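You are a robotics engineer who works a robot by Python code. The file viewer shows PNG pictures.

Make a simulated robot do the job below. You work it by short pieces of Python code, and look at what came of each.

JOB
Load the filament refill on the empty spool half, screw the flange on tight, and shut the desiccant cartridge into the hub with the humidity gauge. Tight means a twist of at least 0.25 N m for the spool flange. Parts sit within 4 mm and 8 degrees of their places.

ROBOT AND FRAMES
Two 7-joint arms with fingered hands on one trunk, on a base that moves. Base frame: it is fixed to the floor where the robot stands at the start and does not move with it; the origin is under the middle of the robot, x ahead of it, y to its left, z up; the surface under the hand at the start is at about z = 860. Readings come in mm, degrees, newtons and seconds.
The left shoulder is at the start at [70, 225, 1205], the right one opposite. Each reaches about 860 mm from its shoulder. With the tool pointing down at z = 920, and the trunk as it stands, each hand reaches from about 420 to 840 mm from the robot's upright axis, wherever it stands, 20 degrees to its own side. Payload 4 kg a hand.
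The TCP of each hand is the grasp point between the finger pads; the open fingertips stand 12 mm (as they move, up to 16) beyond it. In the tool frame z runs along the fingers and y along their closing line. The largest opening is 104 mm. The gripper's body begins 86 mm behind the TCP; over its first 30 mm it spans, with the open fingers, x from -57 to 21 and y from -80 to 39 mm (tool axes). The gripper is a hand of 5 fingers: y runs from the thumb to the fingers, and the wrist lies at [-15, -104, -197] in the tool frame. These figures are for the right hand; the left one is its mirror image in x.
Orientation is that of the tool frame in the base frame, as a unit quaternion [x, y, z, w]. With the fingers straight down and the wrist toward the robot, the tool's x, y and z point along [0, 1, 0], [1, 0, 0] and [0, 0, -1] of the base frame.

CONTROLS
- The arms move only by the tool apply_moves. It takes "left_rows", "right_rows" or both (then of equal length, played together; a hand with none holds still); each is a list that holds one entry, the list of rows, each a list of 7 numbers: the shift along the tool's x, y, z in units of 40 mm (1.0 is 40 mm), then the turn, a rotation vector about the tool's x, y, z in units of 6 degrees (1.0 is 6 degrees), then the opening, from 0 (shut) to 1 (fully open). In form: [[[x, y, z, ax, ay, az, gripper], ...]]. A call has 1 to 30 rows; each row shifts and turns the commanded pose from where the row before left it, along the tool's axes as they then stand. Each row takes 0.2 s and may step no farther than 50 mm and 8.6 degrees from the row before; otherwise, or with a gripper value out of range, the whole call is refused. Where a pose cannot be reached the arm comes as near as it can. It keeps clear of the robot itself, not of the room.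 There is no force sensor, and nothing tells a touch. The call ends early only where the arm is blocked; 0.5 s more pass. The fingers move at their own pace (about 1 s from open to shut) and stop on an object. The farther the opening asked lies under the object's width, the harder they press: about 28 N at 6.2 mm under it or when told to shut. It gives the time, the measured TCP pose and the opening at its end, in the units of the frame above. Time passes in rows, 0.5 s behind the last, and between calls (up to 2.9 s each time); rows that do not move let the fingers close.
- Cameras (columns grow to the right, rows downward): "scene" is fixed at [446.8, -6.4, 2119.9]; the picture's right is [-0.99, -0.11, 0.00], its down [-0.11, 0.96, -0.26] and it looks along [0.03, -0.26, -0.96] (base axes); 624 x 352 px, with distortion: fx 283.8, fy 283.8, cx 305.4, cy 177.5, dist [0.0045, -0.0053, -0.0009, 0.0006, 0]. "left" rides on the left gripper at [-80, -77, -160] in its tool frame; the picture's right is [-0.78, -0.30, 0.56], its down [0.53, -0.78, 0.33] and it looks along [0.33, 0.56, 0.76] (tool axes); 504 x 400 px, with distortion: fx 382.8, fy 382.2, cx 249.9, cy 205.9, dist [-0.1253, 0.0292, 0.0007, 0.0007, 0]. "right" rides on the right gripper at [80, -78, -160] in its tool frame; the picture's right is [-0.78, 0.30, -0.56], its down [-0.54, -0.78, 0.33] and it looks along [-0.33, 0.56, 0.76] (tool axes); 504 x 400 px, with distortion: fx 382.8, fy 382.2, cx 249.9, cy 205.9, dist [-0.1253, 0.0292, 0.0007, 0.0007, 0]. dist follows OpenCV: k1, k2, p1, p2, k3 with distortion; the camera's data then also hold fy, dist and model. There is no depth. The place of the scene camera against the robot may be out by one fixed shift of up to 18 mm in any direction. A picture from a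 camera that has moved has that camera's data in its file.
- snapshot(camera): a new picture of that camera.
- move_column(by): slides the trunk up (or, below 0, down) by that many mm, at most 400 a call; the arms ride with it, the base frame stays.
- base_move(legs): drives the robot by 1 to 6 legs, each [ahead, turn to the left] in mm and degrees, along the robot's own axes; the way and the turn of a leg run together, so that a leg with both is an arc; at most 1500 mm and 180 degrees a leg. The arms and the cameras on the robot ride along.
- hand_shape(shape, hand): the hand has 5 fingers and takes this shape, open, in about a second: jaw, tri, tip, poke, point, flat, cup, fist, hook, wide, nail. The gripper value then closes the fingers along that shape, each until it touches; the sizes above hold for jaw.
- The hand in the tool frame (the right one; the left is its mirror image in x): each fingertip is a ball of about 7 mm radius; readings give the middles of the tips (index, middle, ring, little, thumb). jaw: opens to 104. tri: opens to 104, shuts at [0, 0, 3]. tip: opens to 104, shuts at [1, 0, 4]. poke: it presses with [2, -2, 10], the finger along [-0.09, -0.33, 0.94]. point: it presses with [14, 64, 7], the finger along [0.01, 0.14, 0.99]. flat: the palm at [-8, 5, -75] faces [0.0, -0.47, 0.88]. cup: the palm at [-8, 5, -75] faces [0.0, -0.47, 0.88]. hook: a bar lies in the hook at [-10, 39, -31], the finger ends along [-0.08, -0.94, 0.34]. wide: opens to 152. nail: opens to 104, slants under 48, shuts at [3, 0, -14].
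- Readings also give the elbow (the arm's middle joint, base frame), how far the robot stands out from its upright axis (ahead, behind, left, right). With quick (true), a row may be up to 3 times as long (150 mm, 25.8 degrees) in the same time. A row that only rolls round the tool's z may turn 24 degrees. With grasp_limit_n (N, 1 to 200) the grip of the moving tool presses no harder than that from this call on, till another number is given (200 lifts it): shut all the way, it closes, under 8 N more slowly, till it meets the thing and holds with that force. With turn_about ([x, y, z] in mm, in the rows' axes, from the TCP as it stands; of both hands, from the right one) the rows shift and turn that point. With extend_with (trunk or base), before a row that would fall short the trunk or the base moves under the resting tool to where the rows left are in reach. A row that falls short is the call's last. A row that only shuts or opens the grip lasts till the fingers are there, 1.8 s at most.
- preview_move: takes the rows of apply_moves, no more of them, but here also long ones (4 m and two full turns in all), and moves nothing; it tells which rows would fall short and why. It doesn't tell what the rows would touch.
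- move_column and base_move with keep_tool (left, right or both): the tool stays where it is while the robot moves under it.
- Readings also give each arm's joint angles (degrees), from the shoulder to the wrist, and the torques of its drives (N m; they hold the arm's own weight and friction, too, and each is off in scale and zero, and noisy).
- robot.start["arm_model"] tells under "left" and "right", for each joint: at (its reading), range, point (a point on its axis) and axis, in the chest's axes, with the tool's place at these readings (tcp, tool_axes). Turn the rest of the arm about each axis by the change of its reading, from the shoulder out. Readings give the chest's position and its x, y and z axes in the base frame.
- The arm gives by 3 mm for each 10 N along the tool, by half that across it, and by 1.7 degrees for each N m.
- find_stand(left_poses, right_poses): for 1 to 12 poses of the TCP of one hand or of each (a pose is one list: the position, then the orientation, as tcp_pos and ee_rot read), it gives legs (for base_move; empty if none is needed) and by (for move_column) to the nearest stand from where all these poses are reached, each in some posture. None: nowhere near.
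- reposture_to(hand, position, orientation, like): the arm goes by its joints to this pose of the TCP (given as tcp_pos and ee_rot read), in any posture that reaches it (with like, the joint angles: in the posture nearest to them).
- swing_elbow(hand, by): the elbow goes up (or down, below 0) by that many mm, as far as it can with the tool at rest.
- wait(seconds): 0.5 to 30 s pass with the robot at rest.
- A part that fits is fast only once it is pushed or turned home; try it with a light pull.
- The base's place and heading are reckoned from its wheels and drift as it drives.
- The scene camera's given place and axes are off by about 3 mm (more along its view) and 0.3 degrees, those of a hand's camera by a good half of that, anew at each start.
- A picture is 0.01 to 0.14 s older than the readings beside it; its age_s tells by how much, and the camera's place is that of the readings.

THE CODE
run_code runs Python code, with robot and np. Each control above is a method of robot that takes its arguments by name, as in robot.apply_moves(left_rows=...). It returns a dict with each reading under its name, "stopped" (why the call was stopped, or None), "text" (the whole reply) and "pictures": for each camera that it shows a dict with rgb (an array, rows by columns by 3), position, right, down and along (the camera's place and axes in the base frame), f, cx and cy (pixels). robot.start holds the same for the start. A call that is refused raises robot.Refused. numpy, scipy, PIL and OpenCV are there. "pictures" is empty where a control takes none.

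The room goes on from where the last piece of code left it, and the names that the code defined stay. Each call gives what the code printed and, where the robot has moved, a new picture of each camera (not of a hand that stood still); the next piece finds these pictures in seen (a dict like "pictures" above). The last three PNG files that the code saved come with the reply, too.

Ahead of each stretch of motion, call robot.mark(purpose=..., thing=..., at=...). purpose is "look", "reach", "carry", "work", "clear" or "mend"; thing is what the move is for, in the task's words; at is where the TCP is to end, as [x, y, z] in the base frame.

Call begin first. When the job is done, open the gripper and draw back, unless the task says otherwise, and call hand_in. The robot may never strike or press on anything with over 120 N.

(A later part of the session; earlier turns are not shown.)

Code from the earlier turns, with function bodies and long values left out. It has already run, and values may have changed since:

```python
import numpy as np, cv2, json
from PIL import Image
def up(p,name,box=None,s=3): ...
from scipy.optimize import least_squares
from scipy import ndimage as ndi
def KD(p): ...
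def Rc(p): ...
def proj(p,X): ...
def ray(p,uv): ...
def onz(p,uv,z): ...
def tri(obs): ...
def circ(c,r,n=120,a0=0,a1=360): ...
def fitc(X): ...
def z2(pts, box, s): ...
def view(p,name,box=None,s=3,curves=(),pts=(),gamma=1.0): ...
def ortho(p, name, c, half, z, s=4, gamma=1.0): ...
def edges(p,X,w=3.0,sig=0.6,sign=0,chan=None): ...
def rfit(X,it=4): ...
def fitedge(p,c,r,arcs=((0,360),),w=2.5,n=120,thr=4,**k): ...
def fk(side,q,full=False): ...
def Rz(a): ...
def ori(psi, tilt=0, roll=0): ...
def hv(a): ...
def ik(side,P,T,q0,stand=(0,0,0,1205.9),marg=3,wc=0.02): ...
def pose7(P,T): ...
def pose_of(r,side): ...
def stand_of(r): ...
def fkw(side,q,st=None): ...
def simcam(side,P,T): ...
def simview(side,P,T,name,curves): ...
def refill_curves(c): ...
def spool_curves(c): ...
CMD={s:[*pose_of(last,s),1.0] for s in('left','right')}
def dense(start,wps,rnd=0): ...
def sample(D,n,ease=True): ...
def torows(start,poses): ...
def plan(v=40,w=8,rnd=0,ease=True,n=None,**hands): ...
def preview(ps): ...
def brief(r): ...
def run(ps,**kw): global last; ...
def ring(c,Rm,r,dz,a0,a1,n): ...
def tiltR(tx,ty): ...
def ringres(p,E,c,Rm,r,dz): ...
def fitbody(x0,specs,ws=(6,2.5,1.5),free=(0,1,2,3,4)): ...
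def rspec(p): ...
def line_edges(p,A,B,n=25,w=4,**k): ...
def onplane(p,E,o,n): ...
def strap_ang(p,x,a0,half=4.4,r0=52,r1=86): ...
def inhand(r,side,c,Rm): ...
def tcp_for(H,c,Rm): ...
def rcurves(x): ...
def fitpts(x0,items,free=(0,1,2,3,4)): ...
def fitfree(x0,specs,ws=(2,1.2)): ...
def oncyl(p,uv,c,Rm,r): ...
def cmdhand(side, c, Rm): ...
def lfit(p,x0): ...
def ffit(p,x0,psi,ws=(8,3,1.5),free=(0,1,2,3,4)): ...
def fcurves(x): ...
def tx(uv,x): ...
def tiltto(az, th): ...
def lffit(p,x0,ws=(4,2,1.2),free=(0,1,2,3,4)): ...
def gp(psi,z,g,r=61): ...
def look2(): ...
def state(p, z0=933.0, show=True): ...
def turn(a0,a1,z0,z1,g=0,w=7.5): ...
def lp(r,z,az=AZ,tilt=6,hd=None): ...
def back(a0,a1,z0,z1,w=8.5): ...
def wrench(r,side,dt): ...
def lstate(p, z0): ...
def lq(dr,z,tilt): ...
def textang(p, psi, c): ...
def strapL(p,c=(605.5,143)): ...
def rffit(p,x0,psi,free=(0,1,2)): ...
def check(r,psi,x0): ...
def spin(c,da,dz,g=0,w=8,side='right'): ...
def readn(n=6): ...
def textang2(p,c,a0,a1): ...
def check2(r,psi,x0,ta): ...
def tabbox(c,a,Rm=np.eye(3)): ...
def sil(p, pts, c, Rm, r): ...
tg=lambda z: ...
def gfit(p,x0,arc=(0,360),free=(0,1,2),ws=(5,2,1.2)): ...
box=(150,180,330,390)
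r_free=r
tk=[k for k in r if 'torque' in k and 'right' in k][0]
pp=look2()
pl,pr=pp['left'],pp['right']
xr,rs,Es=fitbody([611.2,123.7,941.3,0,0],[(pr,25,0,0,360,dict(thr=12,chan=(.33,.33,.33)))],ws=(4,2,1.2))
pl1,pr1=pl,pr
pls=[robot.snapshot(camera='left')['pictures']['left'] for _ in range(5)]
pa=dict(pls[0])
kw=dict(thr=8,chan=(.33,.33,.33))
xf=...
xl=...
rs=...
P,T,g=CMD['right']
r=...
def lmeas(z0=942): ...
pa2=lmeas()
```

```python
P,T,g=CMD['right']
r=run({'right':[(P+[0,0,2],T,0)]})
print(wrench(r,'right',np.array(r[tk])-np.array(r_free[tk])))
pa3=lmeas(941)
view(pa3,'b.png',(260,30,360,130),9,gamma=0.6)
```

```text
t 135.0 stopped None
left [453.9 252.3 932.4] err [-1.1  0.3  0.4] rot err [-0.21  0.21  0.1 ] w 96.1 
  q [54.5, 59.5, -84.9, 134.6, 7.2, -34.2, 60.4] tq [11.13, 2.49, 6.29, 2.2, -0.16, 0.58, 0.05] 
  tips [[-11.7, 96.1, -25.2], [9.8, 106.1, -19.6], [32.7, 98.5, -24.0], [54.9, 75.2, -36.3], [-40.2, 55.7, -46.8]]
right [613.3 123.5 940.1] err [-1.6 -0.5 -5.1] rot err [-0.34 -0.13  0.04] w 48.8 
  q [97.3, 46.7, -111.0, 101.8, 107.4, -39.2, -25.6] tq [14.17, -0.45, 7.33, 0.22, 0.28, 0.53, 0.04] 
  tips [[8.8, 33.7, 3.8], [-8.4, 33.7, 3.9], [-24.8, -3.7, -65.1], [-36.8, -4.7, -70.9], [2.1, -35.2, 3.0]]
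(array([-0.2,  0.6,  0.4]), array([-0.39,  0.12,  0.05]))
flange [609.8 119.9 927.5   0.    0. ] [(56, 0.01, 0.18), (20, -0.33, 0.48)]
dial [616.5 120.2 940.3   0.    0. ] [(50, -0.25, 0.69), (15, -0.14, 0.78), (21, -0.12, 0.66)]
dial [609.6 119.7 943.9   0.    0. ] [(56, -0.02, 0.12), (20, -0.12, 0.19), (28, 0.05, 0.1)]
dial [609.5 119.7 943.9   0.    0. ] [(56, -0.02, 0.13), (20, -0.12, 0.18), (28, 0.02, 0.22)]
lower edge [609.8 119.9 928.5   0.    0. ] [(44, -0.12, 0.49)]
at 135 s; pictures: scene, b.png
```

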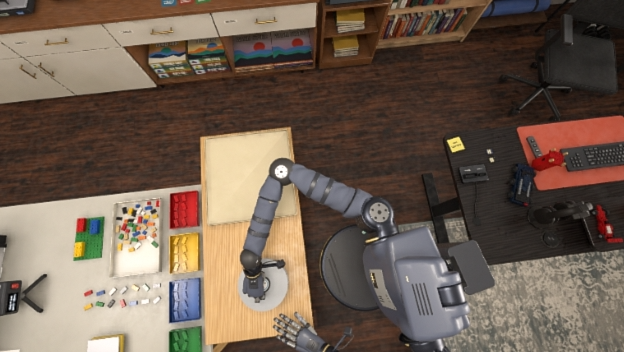

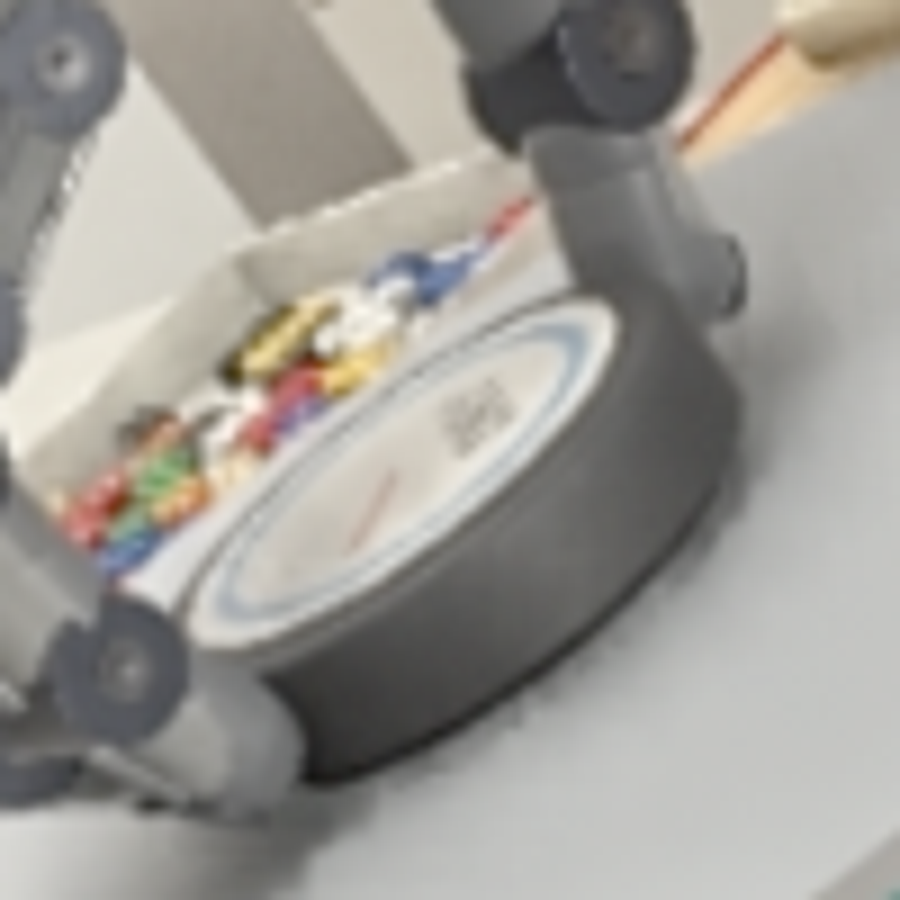

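```python
for i in range(3):
    s=robot.snapshot(camera='right')
    print({k:s[k] for k in s if k.startswith('right_') and k not in('right_fingertips',)}, s.get('time_s'))
print(s['text'][:1500])
pr=s['pictures']['right']
print(pr['position'],pr1['position'],CMD['right'][0])
xr,rs,Es=fitbody([612,124,943,0,0],[(pr,25,0,0,360,dict(thr=12,chan=(.33,.33,.33)))],ws=(4,2,1.2));print(np.round(xr,1),rs)
print('gauge rel cam now',np.round(Rc(pr)@(xr[:3]-pr['position']),2))
x1,rs,Es=fitbody([612,124,940,0,0],[(pr1,25,0,0,360,dict(thr=12,chan=(.33,.33,.33)))],ws=(4,2,1.2));print(np.round(x1,1),rs)
print('gauge rel cam pressed',np.round(Rc(pr1)@(x1[:3]-pr1['position']),2))
view(pr,'c.png',box,5,gamma=0.7)
print(r['text'])
```

```text
{} None
{} None
{} None
taken
[ 538.1   40.  1101.7] [ 539.2   41.3 1096.8] [614.92696835 124.04512161 945.2115348 ]
[6.101e+02 1.228e+02 9.436e+02 0.000e+00 3.000e-01] [(135, 0.03, 0.25)]
gauge rel cam now [ -3.52  34.59 189.32]
[6.126e+02 1.244e+02 9.401e+02 4.000e-01 1.000e-01] [(132, 0.03, 0.25)]
gauge rel cam pressed [ -2.97  35.   188.72]
time_s: 135.0
left_tcp_pos: [453.9, 252.3, 932.4]
left_ee_rot: [0.804, 0.544, 0.133, 0.201]
left_width: 96.1
left_shape: flat
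left_fingertips: [[-11.7, 96.1, -25.2], [9.8, 106.1, -19.6], [32.7, 98.5, -24.0], [54.9, 75.2, -36.3], [-40.2, 55.7, -46.8]]
left_joint angles: [54.5, 59.5, -84.9, 134.6, 7.2, -34.2, 60.4]
left_joint torques: [11.13, 2.49, 6.29, 2.2, -0.16, 0.58, 0.05]
left_elbow: [83.9, 565.7, 1098.2]
right_tcp_pos: [613.3, 123.5, 940.1]
right_ee_rot: [-0.044, 0.999, -0.003, 0.001]
right_width: 48.8
right_shape: tri
right_fingertips: [[8.8, 33.7, 3.8], [-8.4, 33.7, 3.9], [-24.8, -3.7, -65.1], [-36.8, -4.7, -70.9], [2.1, -35.2, 3.0]]
right_joint angles: [97.3, 46.7, -111.0, 101.8, 107.4, -39.2, -25.6]
right_joint torques: [14.17, -0.45, 7.33, 0.22, 0.28, 0.53, 0.04]
right_elbow: [555.4, -266.3, 1227.4]
right joints allow a turn about the tool's z of: [10.0, -160.0]
trunk travel left (down, up): [-700.0, 240.0]
robot x, y, heading: [85.9, 16.9, 24.3]
stands out: [587.0, 270.0, 564.0, 528.0]
chest position: [89.2, 17.8, 1203.5]
chest axes: [[0.9102, 0.4143, -0.0002], [-0.4143, 0.9102, -0.0001], [0.0002, 0.0001, 1.0]]
at 135 s; pictures: c.png
```

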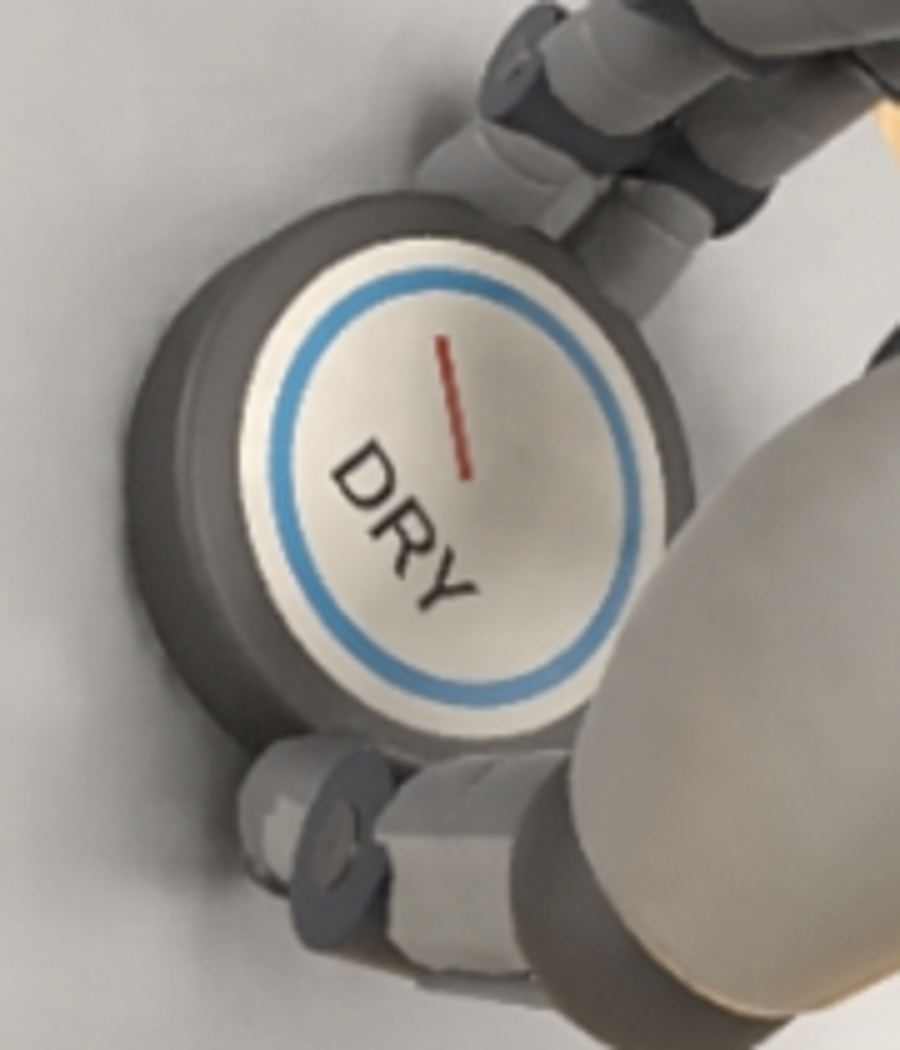

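```python
robot.mark(purpose="mend",thing="humidity gauge",at=[613,124,939])
P,T,g=CMD['right']
def at(z): return (np.array([P[0],P[1],z]),T,0)
r=run({'right':[at(941),at(937),at(934.5),at(933.2),at(933.2),at(933.2),at(937.5),at(941),at(942.4)]})
print(wrench(r,'right',np.array(r[tk])-np.array(r_free[tk])))
pa4=lmeas(941.5)
s=robot.snapshot(camera='right'); pr=s['pictures']['right']; print(pr['position'],pr1['position'])
view(pa4,'b.png',(260,30,360,130),9,gamma=0.6)
```

```text
t 137.1 stopped None
left [453.8 252.6 932.5] err [-1.2  0.6  0.5] rot err [-0.21  0.21  0.1 ] w 96.1 
  q [54.6, 59.5, -84.9, 134.6, 7.3, -34.2, 60.4] tq [11.47, 4.0, 6.22, 2.13, -0.14, 0.75, 0.05] 
  tips [[-11.7, 96.1, -25.2], [9.8, 106.1, -19.6], [32.7, 98.5, -24.0], [54.9, 75.2, -36.3], [-40.2, 55.7, -46.8]]
right [611.8 124.  938.4] err [-3.1 -0.  -4. ] rot err [-0.34 -0.13 -0.07] w 48.7 
  q [96.6, 46.7, -110.7, 101.7, 106.8, -39.0, -25.4] tq [15.28, 0.9, 7.63, 0.42, 0.2, 0.1, -0.03] 
  tips [[9.1, 32.4, 4.1], [-8.4, 33.7, 3.9], [-24.8, -3.7, -65.1], [-36.8, -4.7, -70.9], [1.5, -34.3, 2.9]]
(array([-1.8, -4.2,  4. ]), array([-0.23, -0.24, -0.09]))
flange [609.8 119.8 927.6   0.    0. ] [(56, 0.02, 0.17), (20, -0.27, 0.42)]
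dial [609.4 120.2 941.1   0.    0. ] [(56, -0.06, 0.13), (20, 0.01, 0.12), (28, 0.03, 0.24)]
dial [609.5 120.2 941.1   0.    0. ] [(56, -0.06, 0.13), (20, 0.0, 0.1), (28, 0.03, 0.25)]
dial [614.  119.5 942.    0.    0. ] [(49, 0.19, 0.84), (20, 0.12, 0.66), (28, -0.11, 0.49)]
lower edge [609.8 119.8 927.5   0.    0. ] [(44, -0.01, 0.1)]
[ 539.3   40.9 1098.5] [ 539.2   41.3 1096.8]
at 137 s; pictures: scene, right, b.png
```

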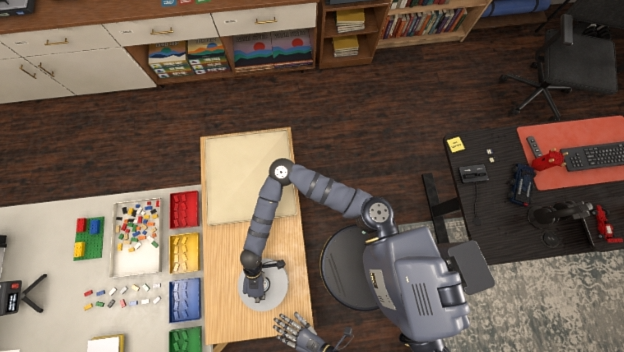

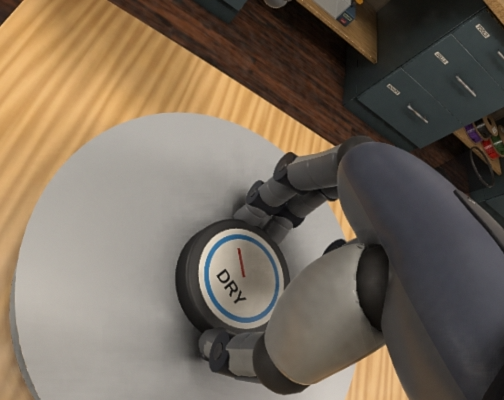

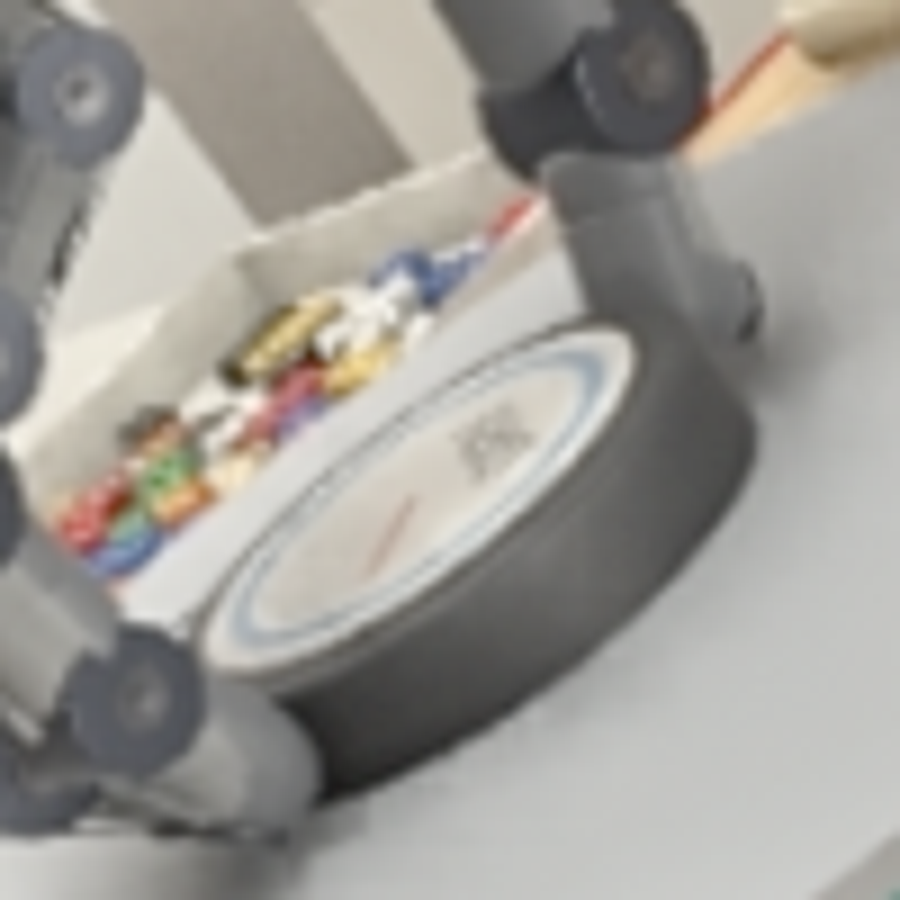

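```python
def reg(a,b,bx,mask=None):
    A=cv2.cvtColor(a['rgb'],cv2.COLOR_RGB2GRAY).astype(np.float32); B=cv2.cvtColor(b['rgb'],cv2.COLOR_RGB2GRAY).astype(np.float32)
    x0,y0,x1,y1=bx; yy,xx=np.mgrid[y0:y1,x0:x1]
    A=ndi.gaussian_filter(A,0.7);B=ndi.gaussian_filter(B,0.7); t=A[y0:y1,x0:x1]
    def f(d):
        s=ndi.map_coordinates(B,[yy+d[1],xx+d[0]],order=3); return ((s-s.mean())/s.std()-(t-t.mean())/t.std()).ravel()
    best=min((least_squares(f,d0,diff_step=None) for d0 in ([0.1,0.1],[-1.5,-2.5])),key=lambda o:o.cost); return best.x
def to_mm(d,X):  # px shift -> (lateral, up) mm at X
    X=np.array(X,float); v=X-pa['position']; lat=np.cross([0,0,1],v); lat/=np.linalg.norm(lat)
    J=np.c_[(proj(pa,X+lat)-proj(pa,X))[0],(proj(pa,X+[0,0,1])-proj(pa,X))[0]]; return np.round(np.linalg.solve(J,d),2)
R={'bg':((130,30,185,85),None),'tray':((345,5,400,30),None),'table':((430,30,500,80),None),'tape':((298,152,360,215),(540,170,900)),'rimR':((395,20,432,70),(620,20,927)),'rimL':((228,160,270,185),(620,220,927)),'dial':((296,72,326,96),(610,121,941)),'thumb':((318,30,340,50),(610,85,955)),'finger':((266,99,284,116),(605,165,950))}
for nm,q in (('C pull943.2',pa2),('D pull945.2',pa3),('now 942.4',pa4)):
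    print(nm)
    for k,(bx,X) in R.items():
        d=reg(pa,q,bx); print('  ',k,np.round(d,2), to_mm(d,X) if X else '')
```

```text
C pull943.2
   bg [-0.22 -0.43] 
   tray [-0.11 -0.38] 
   table [ 0.94 -0.61] 
   tape [ 0.74 -0.41] [-0.62 -0.1 ]
   rimR [ 1.18 -1.  ] [-1.36  0.18]
   rimL [ 0.03 -0.41] [-0.27  0.26]
   dial [ 0.57 -0.64] [-0.72  0.14]
   thumb [ 0.53 -1.51] [-1.09  0.8 ]
   finger [ 0.32 -1.28] [-0.89  0.68]
D pull945.2
   bg [-0.22 -0.25] 
   tray [-0.13 -0.25] 
   table [ 0.53 -0.73] 
   tape [ 0.32 -0.36] [-0.35  0.08]
   rimR [ 0.7  -0.71] [-0.86  0.21]
   rimL [ 0.03 -0.47] [-0.31  0.31]
   dial [-0.73 -4.18] [-1.64  3.42]
   thumb [-1.24 -4.85] [-1.46  4.13]
   finger [-1.19 -4.16] [-1.45  3.47]
now 942.4
   bg [-0.07 -0.26] 
   tray [ 0.03 -0.23] 
   table [ 0.63 -0.59] 
   tape [ 0.77 -0.67] [-0.75  0.06]
   rimR [ 1.18 -0.88] [-1.3   0.08]
   rimL [ 0.1  -0.74] [-0.53  0.45]
   dial [ 0.68 -0.77] [-0.87  0.18]
   thumb [ 0.84 -1.51] [-1.31  0.63]
   finger [ 0.43 -0.92] [-0.77  0.38]
at 137 s; pictures: none, as the robot has not moved
```

```python
robot.mark(purpose="work",thing="humidity gauge",at=[612,124,939])
P,T,g=CMD['right']; cg=np.array([P[0]-0.8,P[1]-0.4,0]); 
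def turn(P,T,da,z): 
    Q=cg+Rz(da)@(P-cg); Q[2]=z; return (Q,Rz(da)@T,0)
ps={'right':[turn(P,T,-1,939.5),turn(P,T,-5,938.5),turn(P,T,-9,938.5)]}
print(preview({'right':ps['right']+[turn(P,T,-a,938.5) for a in range(17,120,8)]}))
pr_before=robot.snapshot(camera='right')['pictures']['right']
r=run(ps)
print(wrench(r,'right',np.array(r[tk])-np.array(r_free[tk])))
pa5=lmeas(941.5)
for k,(bx,X) in R.items():
    if k in('bg','table','tape','rimR','rimL'):
        d=reg(pa4,pa5,bx); print('  ',k,np.round(d,2), to_mm(d,X) if X else '')
pr=robot.snapshot(camera='right')['pictures']['right']
a=np.hstack([pr_before['rgb'][190:380,160:320],pr['rgb'][190:380,160:320]]); Image.fromarray(a).resize((1280,760),Image.BICUBIC).save('a.png')
a=np.hstack([pa4['rgb'][30:230,250:400],pa5['rgb'][30:230,250:400]]); Image.fromarray(a).resize((1200,800),Image.BICUBIC).save('b.png')
```

```text
16 rows: every row is in reach
right fingertips at the last pose, as now bent (base frame): [[646.0, 121.0, 932.0], [640.0, 104.0, 933.0], [600.0, 101.0, 1002.0], [595.0, 90.0, 1008.0], [580.0, 134.0, 933.0]]
None
t 138.2 stopped None
left [453.4 251.  931.4] err [-1.6 -1.  -0.6] rot err [-0.21  0.21  0.1 ] w 96.1 
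  q [53.6, 59.3, -84.9, 134.0, 6.2, -33.8, 60.7] tq [10.96, 3.33, 5.67, 1.82, 0.09, 0.54, 0.01] 
  tips [[-11.7, 96.1, -25.2], [9.8, 106.1, -19.6], [32.7, 98.5, -24.0], [54.9, 75.2, -36.3], [-40.2, 55.7, -46.8]]
right [609.9 123.5 938.9] err [-5.1 -0.4  0.4] rot err [-0.12 -0.22  0.56] w 48.1 
  q [99.3, 46.7, -115.4, 105.2, 96.8, -33.8, -8.8] tq [12.77, 0.56, 5.34, -0.92, -0.3, 0.06, 0.04] 
  tips [[11.0, 33.2, 4.0], [-8.8, 33.3, 4.1], [-24.8, -3.7, -65.1], [-36.8, -4.7, -70.9], [-3.0, -34.0, 2.5]]
(array([ 0.7, -0.6, -4.2]), array([-0.37, -0.41, -0.5 ]))
flange [610.1 120.3 926.6   0.    0. ] [(56, 0.02, 0.2), (20, -0.38, 0.64)]
dial [610.4 120.3 939.8   0.    0. ] [(56, -0.05, 0.13), (20, -0.01, 0.15), (28, -0.01, 0.17)]
dial [607.9 121.3 940.8   0.    0. ] [(56, -0.06, 0.14), (20, -0.51, 0.81), (28, -0.39, 0.84)]
dial [618.3 117.8 940.4   0.    0. ] [(40, 0.25, 0.8), (20, 0.19, 0.53), (27, -0.12, 0.68)]
lower edge [610.1 120.3 926.5   0.    0. ] [(44, -0.01, 0.09)]
   bg [-0.02  0.32] 
   table [-3.15  3.2 ] 
   tape [-0.98  0.08] [0.61 0.45]
   rimR [-1.48  1.  ] [ 1.58 -0.02]
   rimL [-0.08  0.17] [ 0.16 -0.06]
at 138 s; pictures: scene, right, a.png, b.png
```

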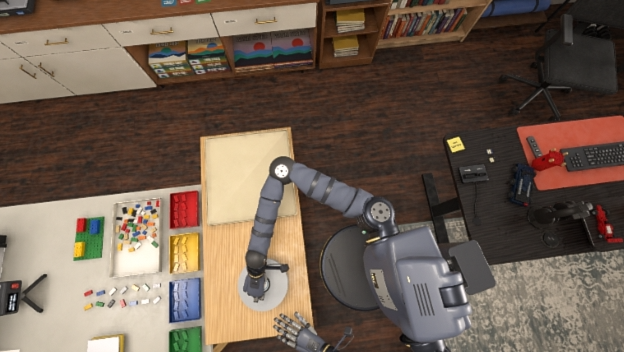

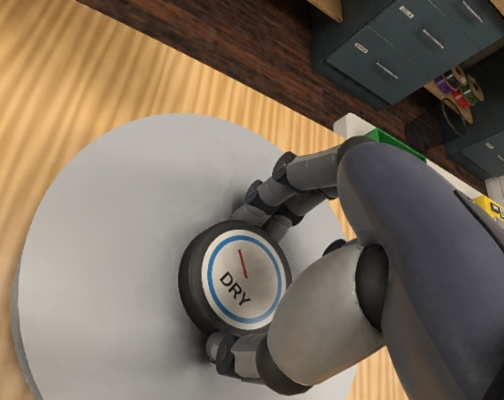

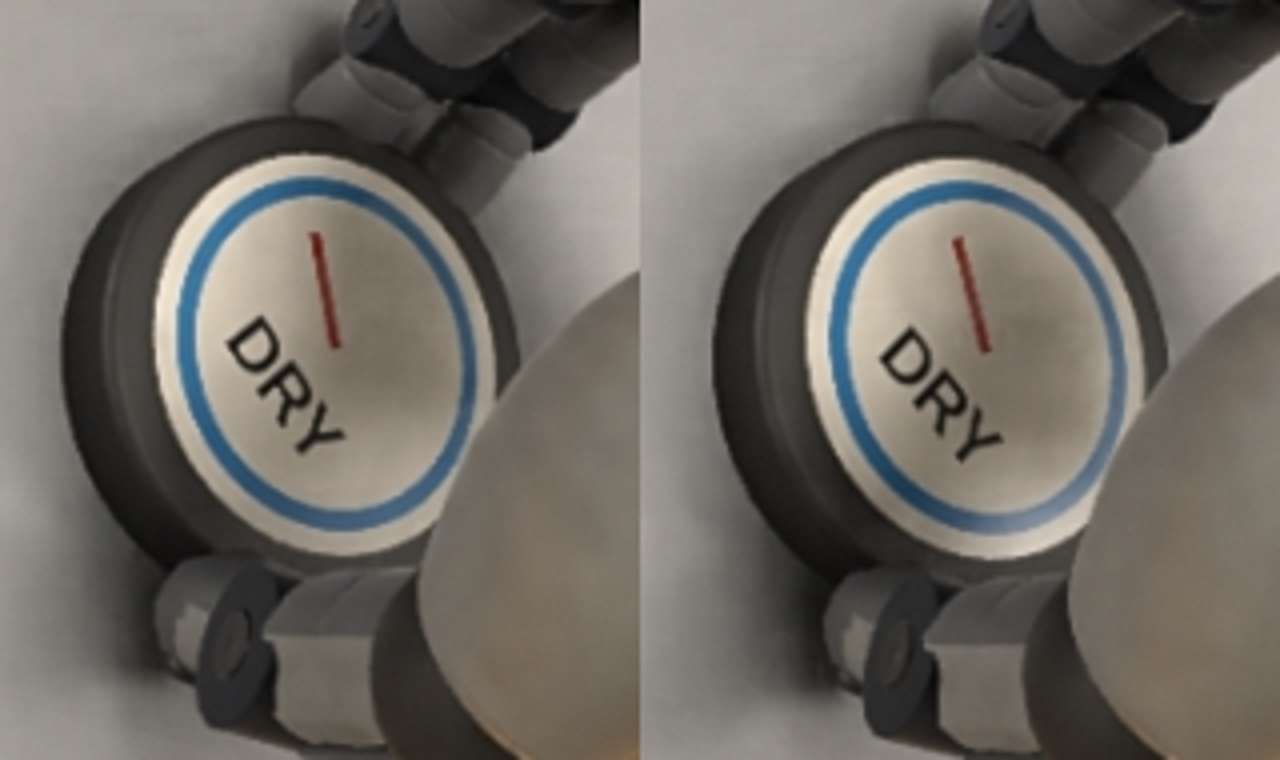

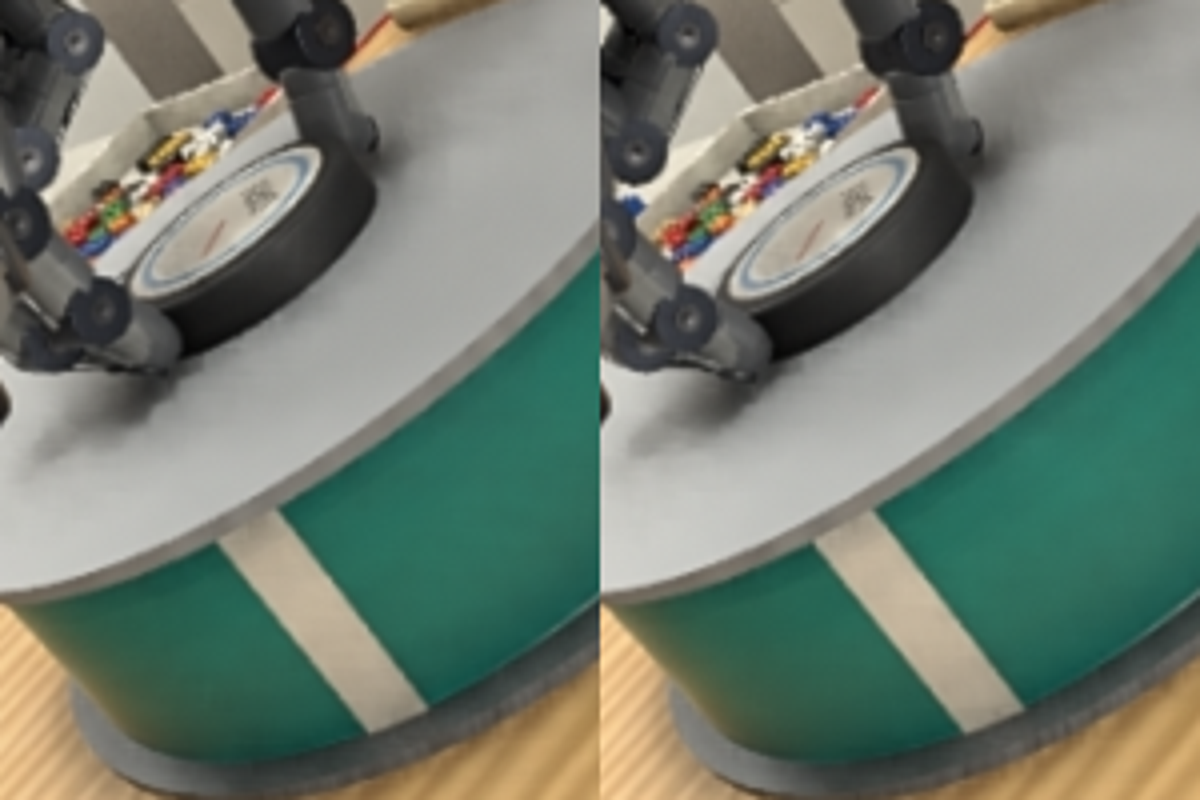

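```python
def needle(p,z=940.5,bx=(225,238,260,290)):
    x0,y0,x1,y1=bx; a=p['rgb'][y0:y1,x0:x1].astype(float); red=(a[...,0]-a[...,1])/(a.sum(2)/3+10); red=np.clip(red-0.25,0,None)
    yy,xx=np.mgrid[y0:y1,x0:x1]; k=red>0; X=onz(p,np.c_[xx[k],yy[k]].astype(float),z)[:,:2]; w=red[k]
    m=(X*w[:,None]).sum(0)/w.sum(); C=((X-m)*w[:,None]).T@(X-m); v=np.linalg.eigh(C)[1][:,1]; return np.round(np.degrees(np.arctan2(v[1],v[0]))%180,2),np.round(m,1),k.sum()
for nm,p in (('B',pr1),('before',pr_before),('after',pr)): print(nm,needle(p))
```

```text
B (np.float64(129.33), array([607.6, 130.2]), np.int64(94))
before (np.float64(128.46), array([607.1, 129.4]), np.int64(93))
after (np.float64(125.49), array([607.5, 129.2]), np.int64(92))
at 138 s; pictures: none, as the robot has not moved
```

```python
r=run({'right':[turn(P,T,-15,940.5),turn(P,T,-21,940.5)]})
print(wrench(r,'right',np.array(r[tk])-np.array(r_free[tk])))
pa6=lmeas(941.0)
for k,(bx,X) in R.items():
    if k in('bg','tape','rimR','rimL'):
        d=reg(pa4,pa6,bx); print('  ',k,np.round(d,2), to_mm(d,X) if X else '')
pr6=robot.snapshot(camera='right')['pictures']['right']
print(needle(pr6,bx=(220,238,262,290)))
a=np.hstack([pr['rgb'][190:380,160:320],pr6['rgb'][190:380,160:320]]); Image.fromarray(a).resize((1280,760),Image.BICUBIC).save('a.png')
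a=np.hstack([pa5['rgb'][30:230,250:400],pa6['rgb'][30:230,250:400]]); Image.fromarray(a).resize((1200,800),Image.BICUBIC).save('b.png')
```

```text
t 139.0 stopped None
left [453.7 251.1 931.7] err [-1.3 -0.9 -0.3] rot err [-0.21  0.21  0.1 ] w 96.1 
  q [53.7, 59.4, -84.9, 134.1, 6.3, -33.8, 60.6] tq [11.05, 3.82, 6.32, 1.87, -0.09, 0.65, 0.01] 
  tips [[-11.7, 96.1, -25.2], [9.8, 106.1, -19.6], [32.7, 98.5, -24.0], [54.9, 75.2, -36.3], [-40.2, 55.7, -46.8]]
right [610.  123.2 939.2] err [-5.  -0.5 -1.3] rot err [-0.02 -0.11  0.71] w 46.2 
  q [101.9, 46.6, -118.6, 109.6, 79.7, -32.5, 18.1] tq [13.27, 0.21, 5.72, -0.96, -0.19, -0.2, 0.14] 
  tips [[9.1, 30.8, 4.6], [-8.2, 32.5, 4.7], [-25.2, -3.7, -66.3], [-36.8, -4.7, -70.9], [-2.7, -32.1, 2.6]]
(array([ 0. ,  0.7, -3.5]), array([-0.64, -0.72, -0.88]))
flange [610.2 120.2 926.7   0.    0. ] [(56, 0.02, 0.23), (20, -0.37, 0.68)]
dial [610.1 120.3 940.    0.    0. ] [(56, -0.05, 0.1), (20, -0.02, 0.25), (28, -0.02, 0.17)]
dial [610.1 120.3 940.    0.    0. ] [(56, -0.05, 0.09), (20, -0.07, 0.35), (28, -0.02, 0.16)]
dial [615.2 118.7 941.3   0.    0. ] [(46, 0.24, 0.79), (20, 0.29, 0.64), (28, -0.24, 0.69)]
lower edge [610.2 120.2 926.6   0.    0. ] [(44, -0.03, 0.14)]
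   bg [0.1  0.27] 
   tape [-1.28  0.51] [0.98 0.31]
   rimR [-1.23  0.9 ] [ 1.34 -0.07]
   rimL [0.01 0.14] [ 0.07 -0.1 ]
(np.float64(115.84), array([607.3, 130. ]), np.int64(82))
at 139 s; pictures: scene, right, a.png, b.png
```

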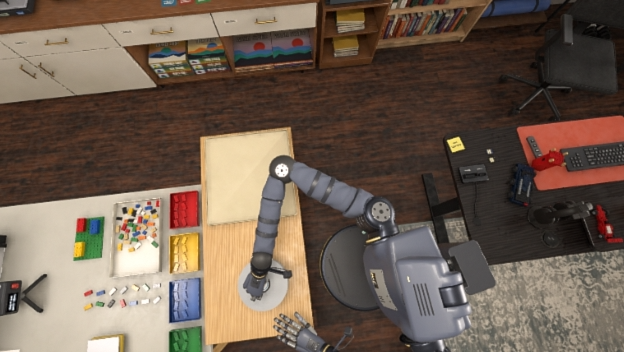

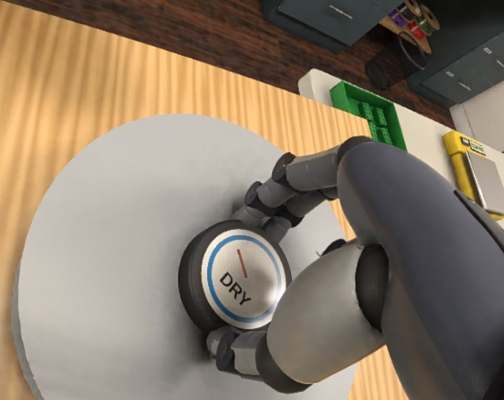

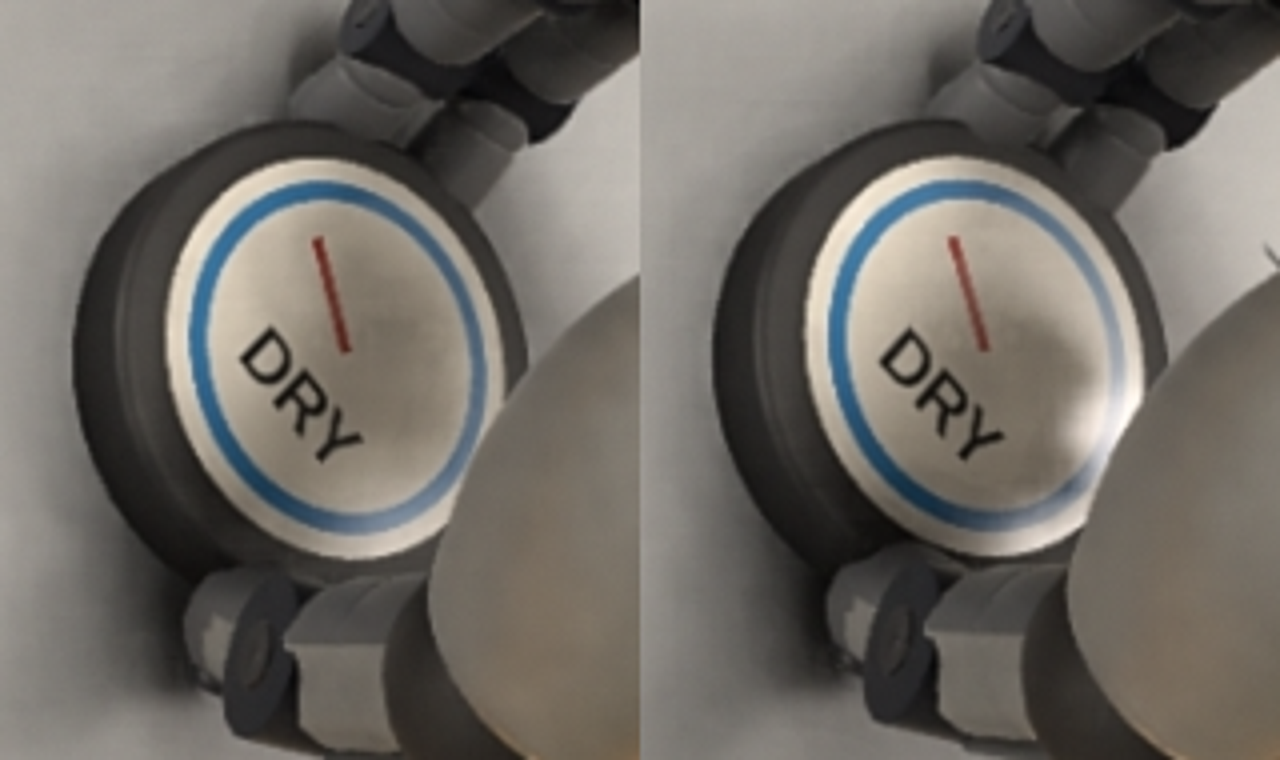

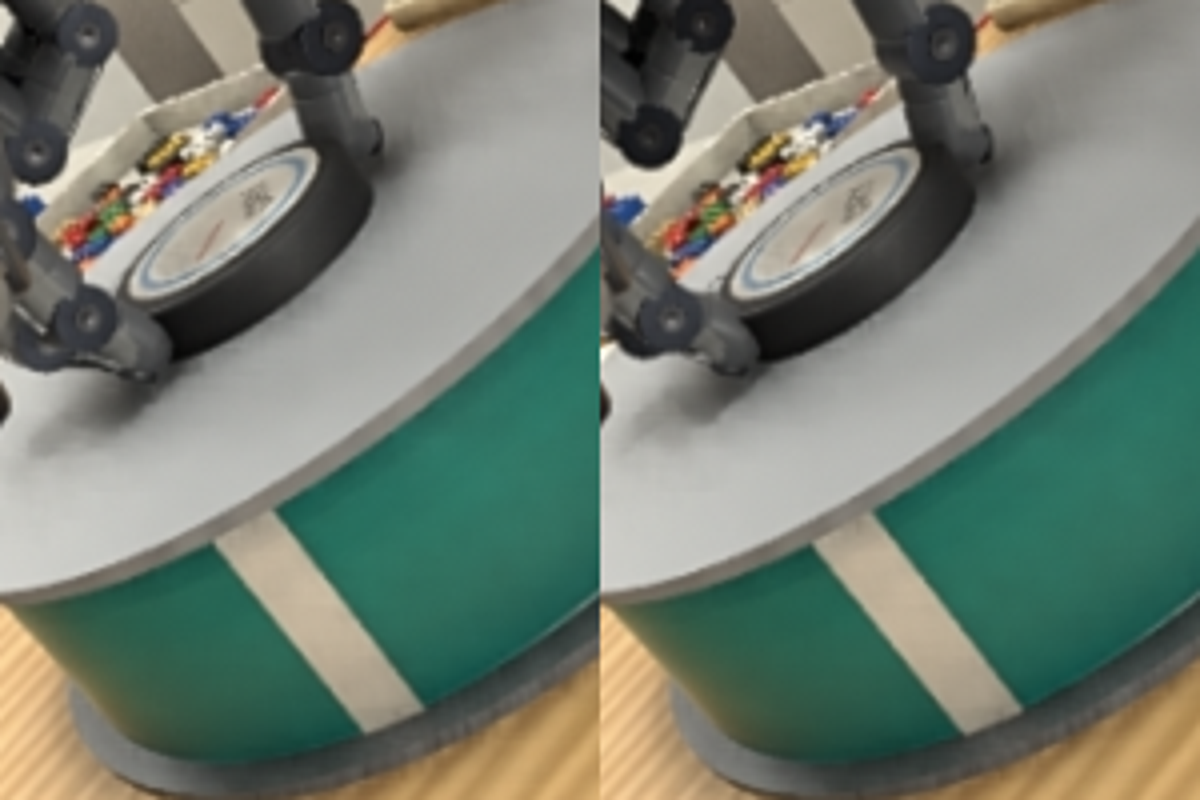

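```python
def turn2(da,z,off=(2.2,0.3)):
    Q,Tq,g=turn(P,T,da,z); return (Q+[off[0],off[1],0],Tq,g)
def chk(ref=pa4):
    global pa_,pr_
    pa_=lmeas(941.0)
    for k,(bx,X) in R.items():
        if k in('bg','tape'):
            d=reg(ref,pa_,bx); print('  ',k,np.round(d,2), to_mm(d,X) if X else '')
    pr_=robot.snapshot(camera='right')['pictures']['right']
    print('needle',needle(pr_,bx=(215,238,262,290)))
    a=np.hstack([pr6['rgb'][190:380,160:320],pr_['rgb'][190:380,160:320]]); Image.fromarray(a).resize((1280,760),Image.BICUBIC).save('a.png')
    a=np.hstack([pa6['rgb'][30:230,250:400],pa_['rgb'][30:230,250:400]]); Image.fromarray(a).resize((1200,800),Image.BICUBIC).save('b.png')
r=run({'right':[turn2(-28,940.5),turn2(-36,940.5),turn2(-43,940.5)]})
chk()
```

```text
t 139.9 stopped None
left [453.9 251.3 931.6] err [-1.1 -0.7 -0.4] rot err [-0.21  0.21  0.1 ] w 96.1 
  q [54.7, 59.6, -84.9, 134.7, 7.4, -34.3, 60.3] tq [10.07, 2.87, 5.86, 1.8, -0.12, 0.73, 0.02] 
  tips [[-11.7, 96.1, -25.2], [9.8, 106.1, -19.6], [32.7, 98.5, -24.0], [54.9, 75.2, -36.3], [-40.2, 55.7, -46.8]]
right [614.8 122.5 938.8] err [-2.4 -1.2 -1.7] rot err [-0.11 -0.33  0.66] w 45.2 
  q [101.1, 45.6, -116.2, 115.5, 56.1, -45.4, 58.3] tq [11.97, -0.79, 6.63, 0.6, -0.21, 0.27, 0.27] 
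  tips [[9.1, 30.8, 4.6], [-8.3, 30.9, 4.1], [-25.2, -3.7, -66.3], [-36.8, -4.7, -70.9], [-0.8, -33.7, 2.5]]
flange [612.9 119.1 926.6   0.    0. ] [(56, -0.03, 0.4), (20, -0.27, 0.57)]
dial [612.6 119.3 940.    0.    0. ] [(56, -0.05, 0.12), (20, -0.16, 0.41), (28, -0.02, 0.19)]
dial [612.7 119.3 940.    0.    0. ] [(56, -0.05, 0.13), (20, -0.17, 0.43), (28, -0.03, 0.2)]
dial [616.3 117.4 940.9   0.    0. ] [(46, 0.23, 0.79), (20, 0.23, 0.52), (28, -0.22, 0.69)]
lower edge [612.9 119.1 926.5   0.    0. ] [(40, -0.02, 0.17)]
   bg [0.1  0.22] 
   tape [ 23.91 -16.19] [-21.33  -1.38]
Traceback (most recent call last):
  File "code94", line 10, in chk
    print('needle',needle(pr_,bx=(215,238,262,290)))
                   ~~~~~~^^^^^^^^^^^^^^^^^^^^^^^^^^
  File "code92", line 3, in needle
    yy,xx=np.mgrid[y0:y1,x0:x1]; k=red>0; X=onz(p,np.c_[xx[k],yy[k]].astype(float),z)[:,:2]; w=red[k]
                                            ~~~^^^^^^^^^^^^^^^^^^^^^^^^^^^^^^^^^^^^^^
  File "code2", line 19, in onz
    d=ray(p,uv); t=(z-p['position'][2])/d[:,2]; return p['position']+d*t[:,None]
  File "code2", line 16, in ray
    n=cv2.undistortPointsIter(uv.reshape(-1,1,2),K,D,None,None,(3,100,1e-10)).reshape(-1,2)
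      ~~~~~~~~~~~~~~~~~~~~~~~^^^^^^^^^^^^^^^^^^^^^^^^^^^^^^^^^^^^^^^^^^^^^^^^
cv2.error: OpenCV(4.12.0) /io/opencv/modules/calib3d/src/undistort.dispatch.cpp:347: error: (-215:Assertion failed) CV_IS_MAT(_src) && CV_IS_MAT(_dst) && (_src->rows == 1 || _src->cols == 1) && (_dst->rows == 1 || _dst->cols == 1) && _src->cols + _src->rows - 1 == _dst->rows + _dst->cols - 1 && (CV_MAT_TYPE(_src->type) == CV_32FC2 || CV_MAT_TYPE(_src->type) == CV_64FC2) && (CV_MAT_TYPE(_dst->type) == CV_32FC2 || CV_MAT_TYPE(_dst->type) == CV_64FC2) in function 'cvUndistortPointsInternal'
at 140 s; pictures: scene, right
```

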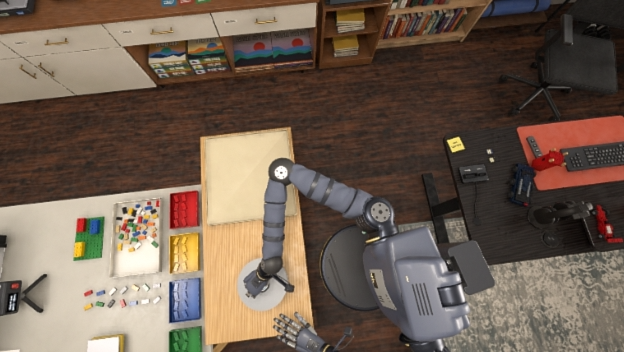

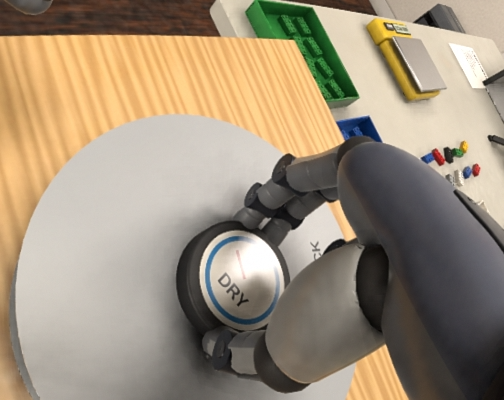

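```python
def needle(p,z=940.5,bx=(225,238,260,290)):
    x0,y0,x1,y1=bx; a=p['rgb'][y0:y1,x0:x1].astype(float); red=(a[...,0]-a[...,1]); red=red-np.median(red); red=np.clip(red-0.45*red.max(),0,None)
    yy,xx=np.mgrid[y0:y1,x0:x1]; k=red>0; X=onz(p,np.c_[xx[k],yy[k]].astype(float),z)[:,:2]; w=red[k]
    m=(X*w[:,None]).sum(0)/w.sum(); C=((X-m)*w[:,None]).T@(X-m); v=np.linalg.eigh(C)[1][:,1]; return np.round(np.degrees(np.arctan2(v[1],v[0]))%180,2),np.round(m,1),k.sum()
pa7,pr7=pa_,pr_
for p in (pr_before,pr,pr6,pr7): print(needle(p))
a=np.hstack([pr6['rgb'][190:380,160:340],pr7['rgb'][190:380,160:340]]); Image.fromarray(a).resize((1440,760),Image.BICUBIC).save('a.png')
a=np.hstack([pa6['rgb'][10:240,220:460],pa7['rgb'][10:240,220:460]]); Image.fromarray(a).resize((1440,690),Image.BICUBIC).save('b.png')
```

```text
(np.float64(128.33), array([606.6, 129.9]), np.int64(87))
(np.float64(125.58), array([606.8, 130.2]), np.int64(87))
(np.float64(115.89), array([606. , 132.7]), np.int64(67))
(np.float64(92.5), array([612.5, 128.1]), np.int64(98))
at 140 s; pictures: a.png, b.png
```

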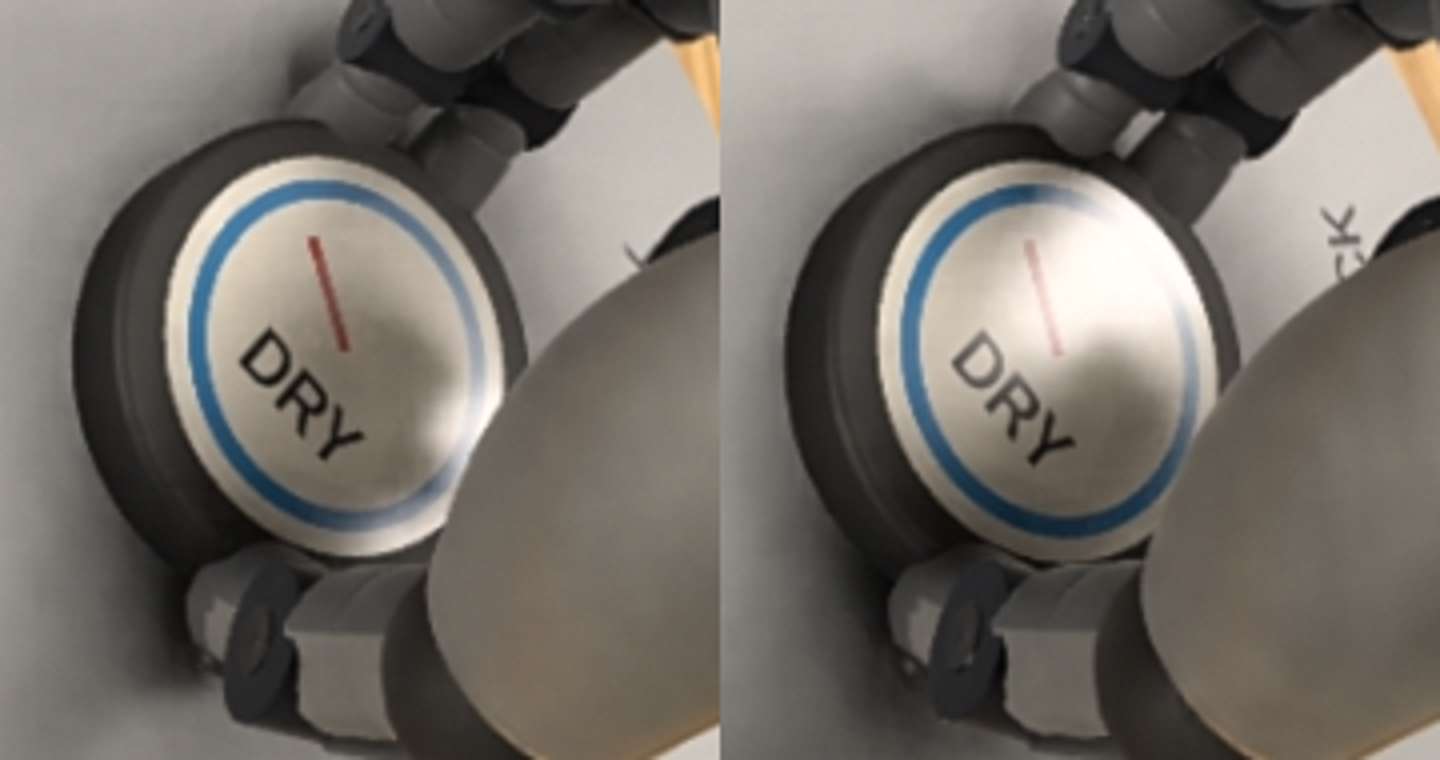

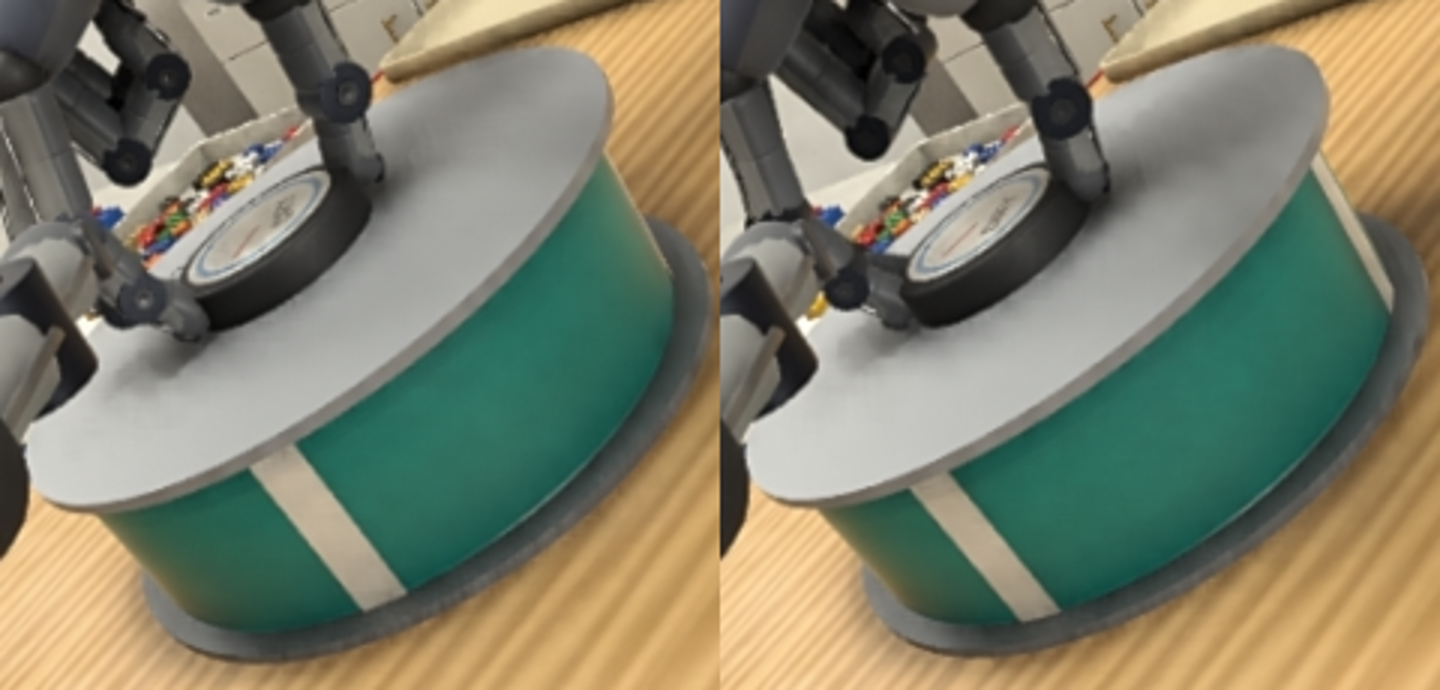

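```python
def tape_angle(p,c,rr,zs=(885,895,905,915)):
    out=[]
    for z in zs:
        a=np.linspace(110,200,901); X=np.c_[c[0]+rr*np.cos(np.radians(a)),c[1]+rr*np.sin(np.radians(a)),np.full(len(a),z)]
        uv=proj(p,X); red=ndi.map_coordinates(p['rgb'][...,0].astype(float),[uv[:,1],uv[:,0]],order=1)
        k=red>(np.median(red)+red.max())/2; lab,n=ndi.label(k); i=np.argmax([ (lab==j).sum() for j in range(1,n+1)])+1
        out.append((round(a[lab==i].mean(),1),round(np.ptp(a[lab==i]),1)))
    return out
for rr in (88,92,95):
    print(rr)
    for nm,p,c in (('before',pa4,(609.8,119.8)),('5',pa5,(610.1,120.3)),('6',pa6,(610.2,120.2)),('7',pa7,(612.8,119.2))): print(nm,[(float(a),float(b)) for a,b in tape_angle(p,c,rr)])
view(pa7,'a.png',(220,10,470,250),4,curves=[circ((612.8,119.2,867),92),circ((612.8,119.2,867),95),circ((612.8,119.2,926.6),100)])
```

```text
88
before [(141.7, 8.6), (141.7, 8.8), (141.7, 8.8), (141.8, 8.7)]
5 [(141.7, 8.6), (141.8, 8.7), (141.7, 8.8), (141.7, 8.6)]
6 [(141.2, 8.6), (141.2, 8.7), (141.2, 8.7), (141.2, 8.5)]
7 [(128.0, 9.1), (128.0, 8.9), (128.0, 9.0), (128.1, 9.0)]
92
before [(143.0, 8.1), (142.9, 8.0), (143.0, 8.1), (143.0, 8.1)]
5 [(143.0, 8.1), (143.0, 8.1), (142.9, 8.0), (143.0, 8.1)]
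6 [(142.4, 8.1), (142.4, 8.2), (142.4, 8.1), (142.4, 8.1)]
7 [(130.3, 8.0), (130.3, 8.2), (130.4, 8.2), (130.4, 8.1)]
95
before [(143.7, 7.6), (143.8, 7.7), (143.8, 7.7), (143.8, 7.6)]
5 [(143.8, 7.7), (143.8, 7.7), (143.8, 7.6), (143.8, 7.6)]
6 [(143.2, 7.7), (143.2, 7.7), (143.3, 7.6), (143.3, 7.6)]
7 [(131.8, 7.5), (132.0, 7.7), (131.9, 7.7), (131.9, 7.4)]
at 140 s; pictures: a.png
```

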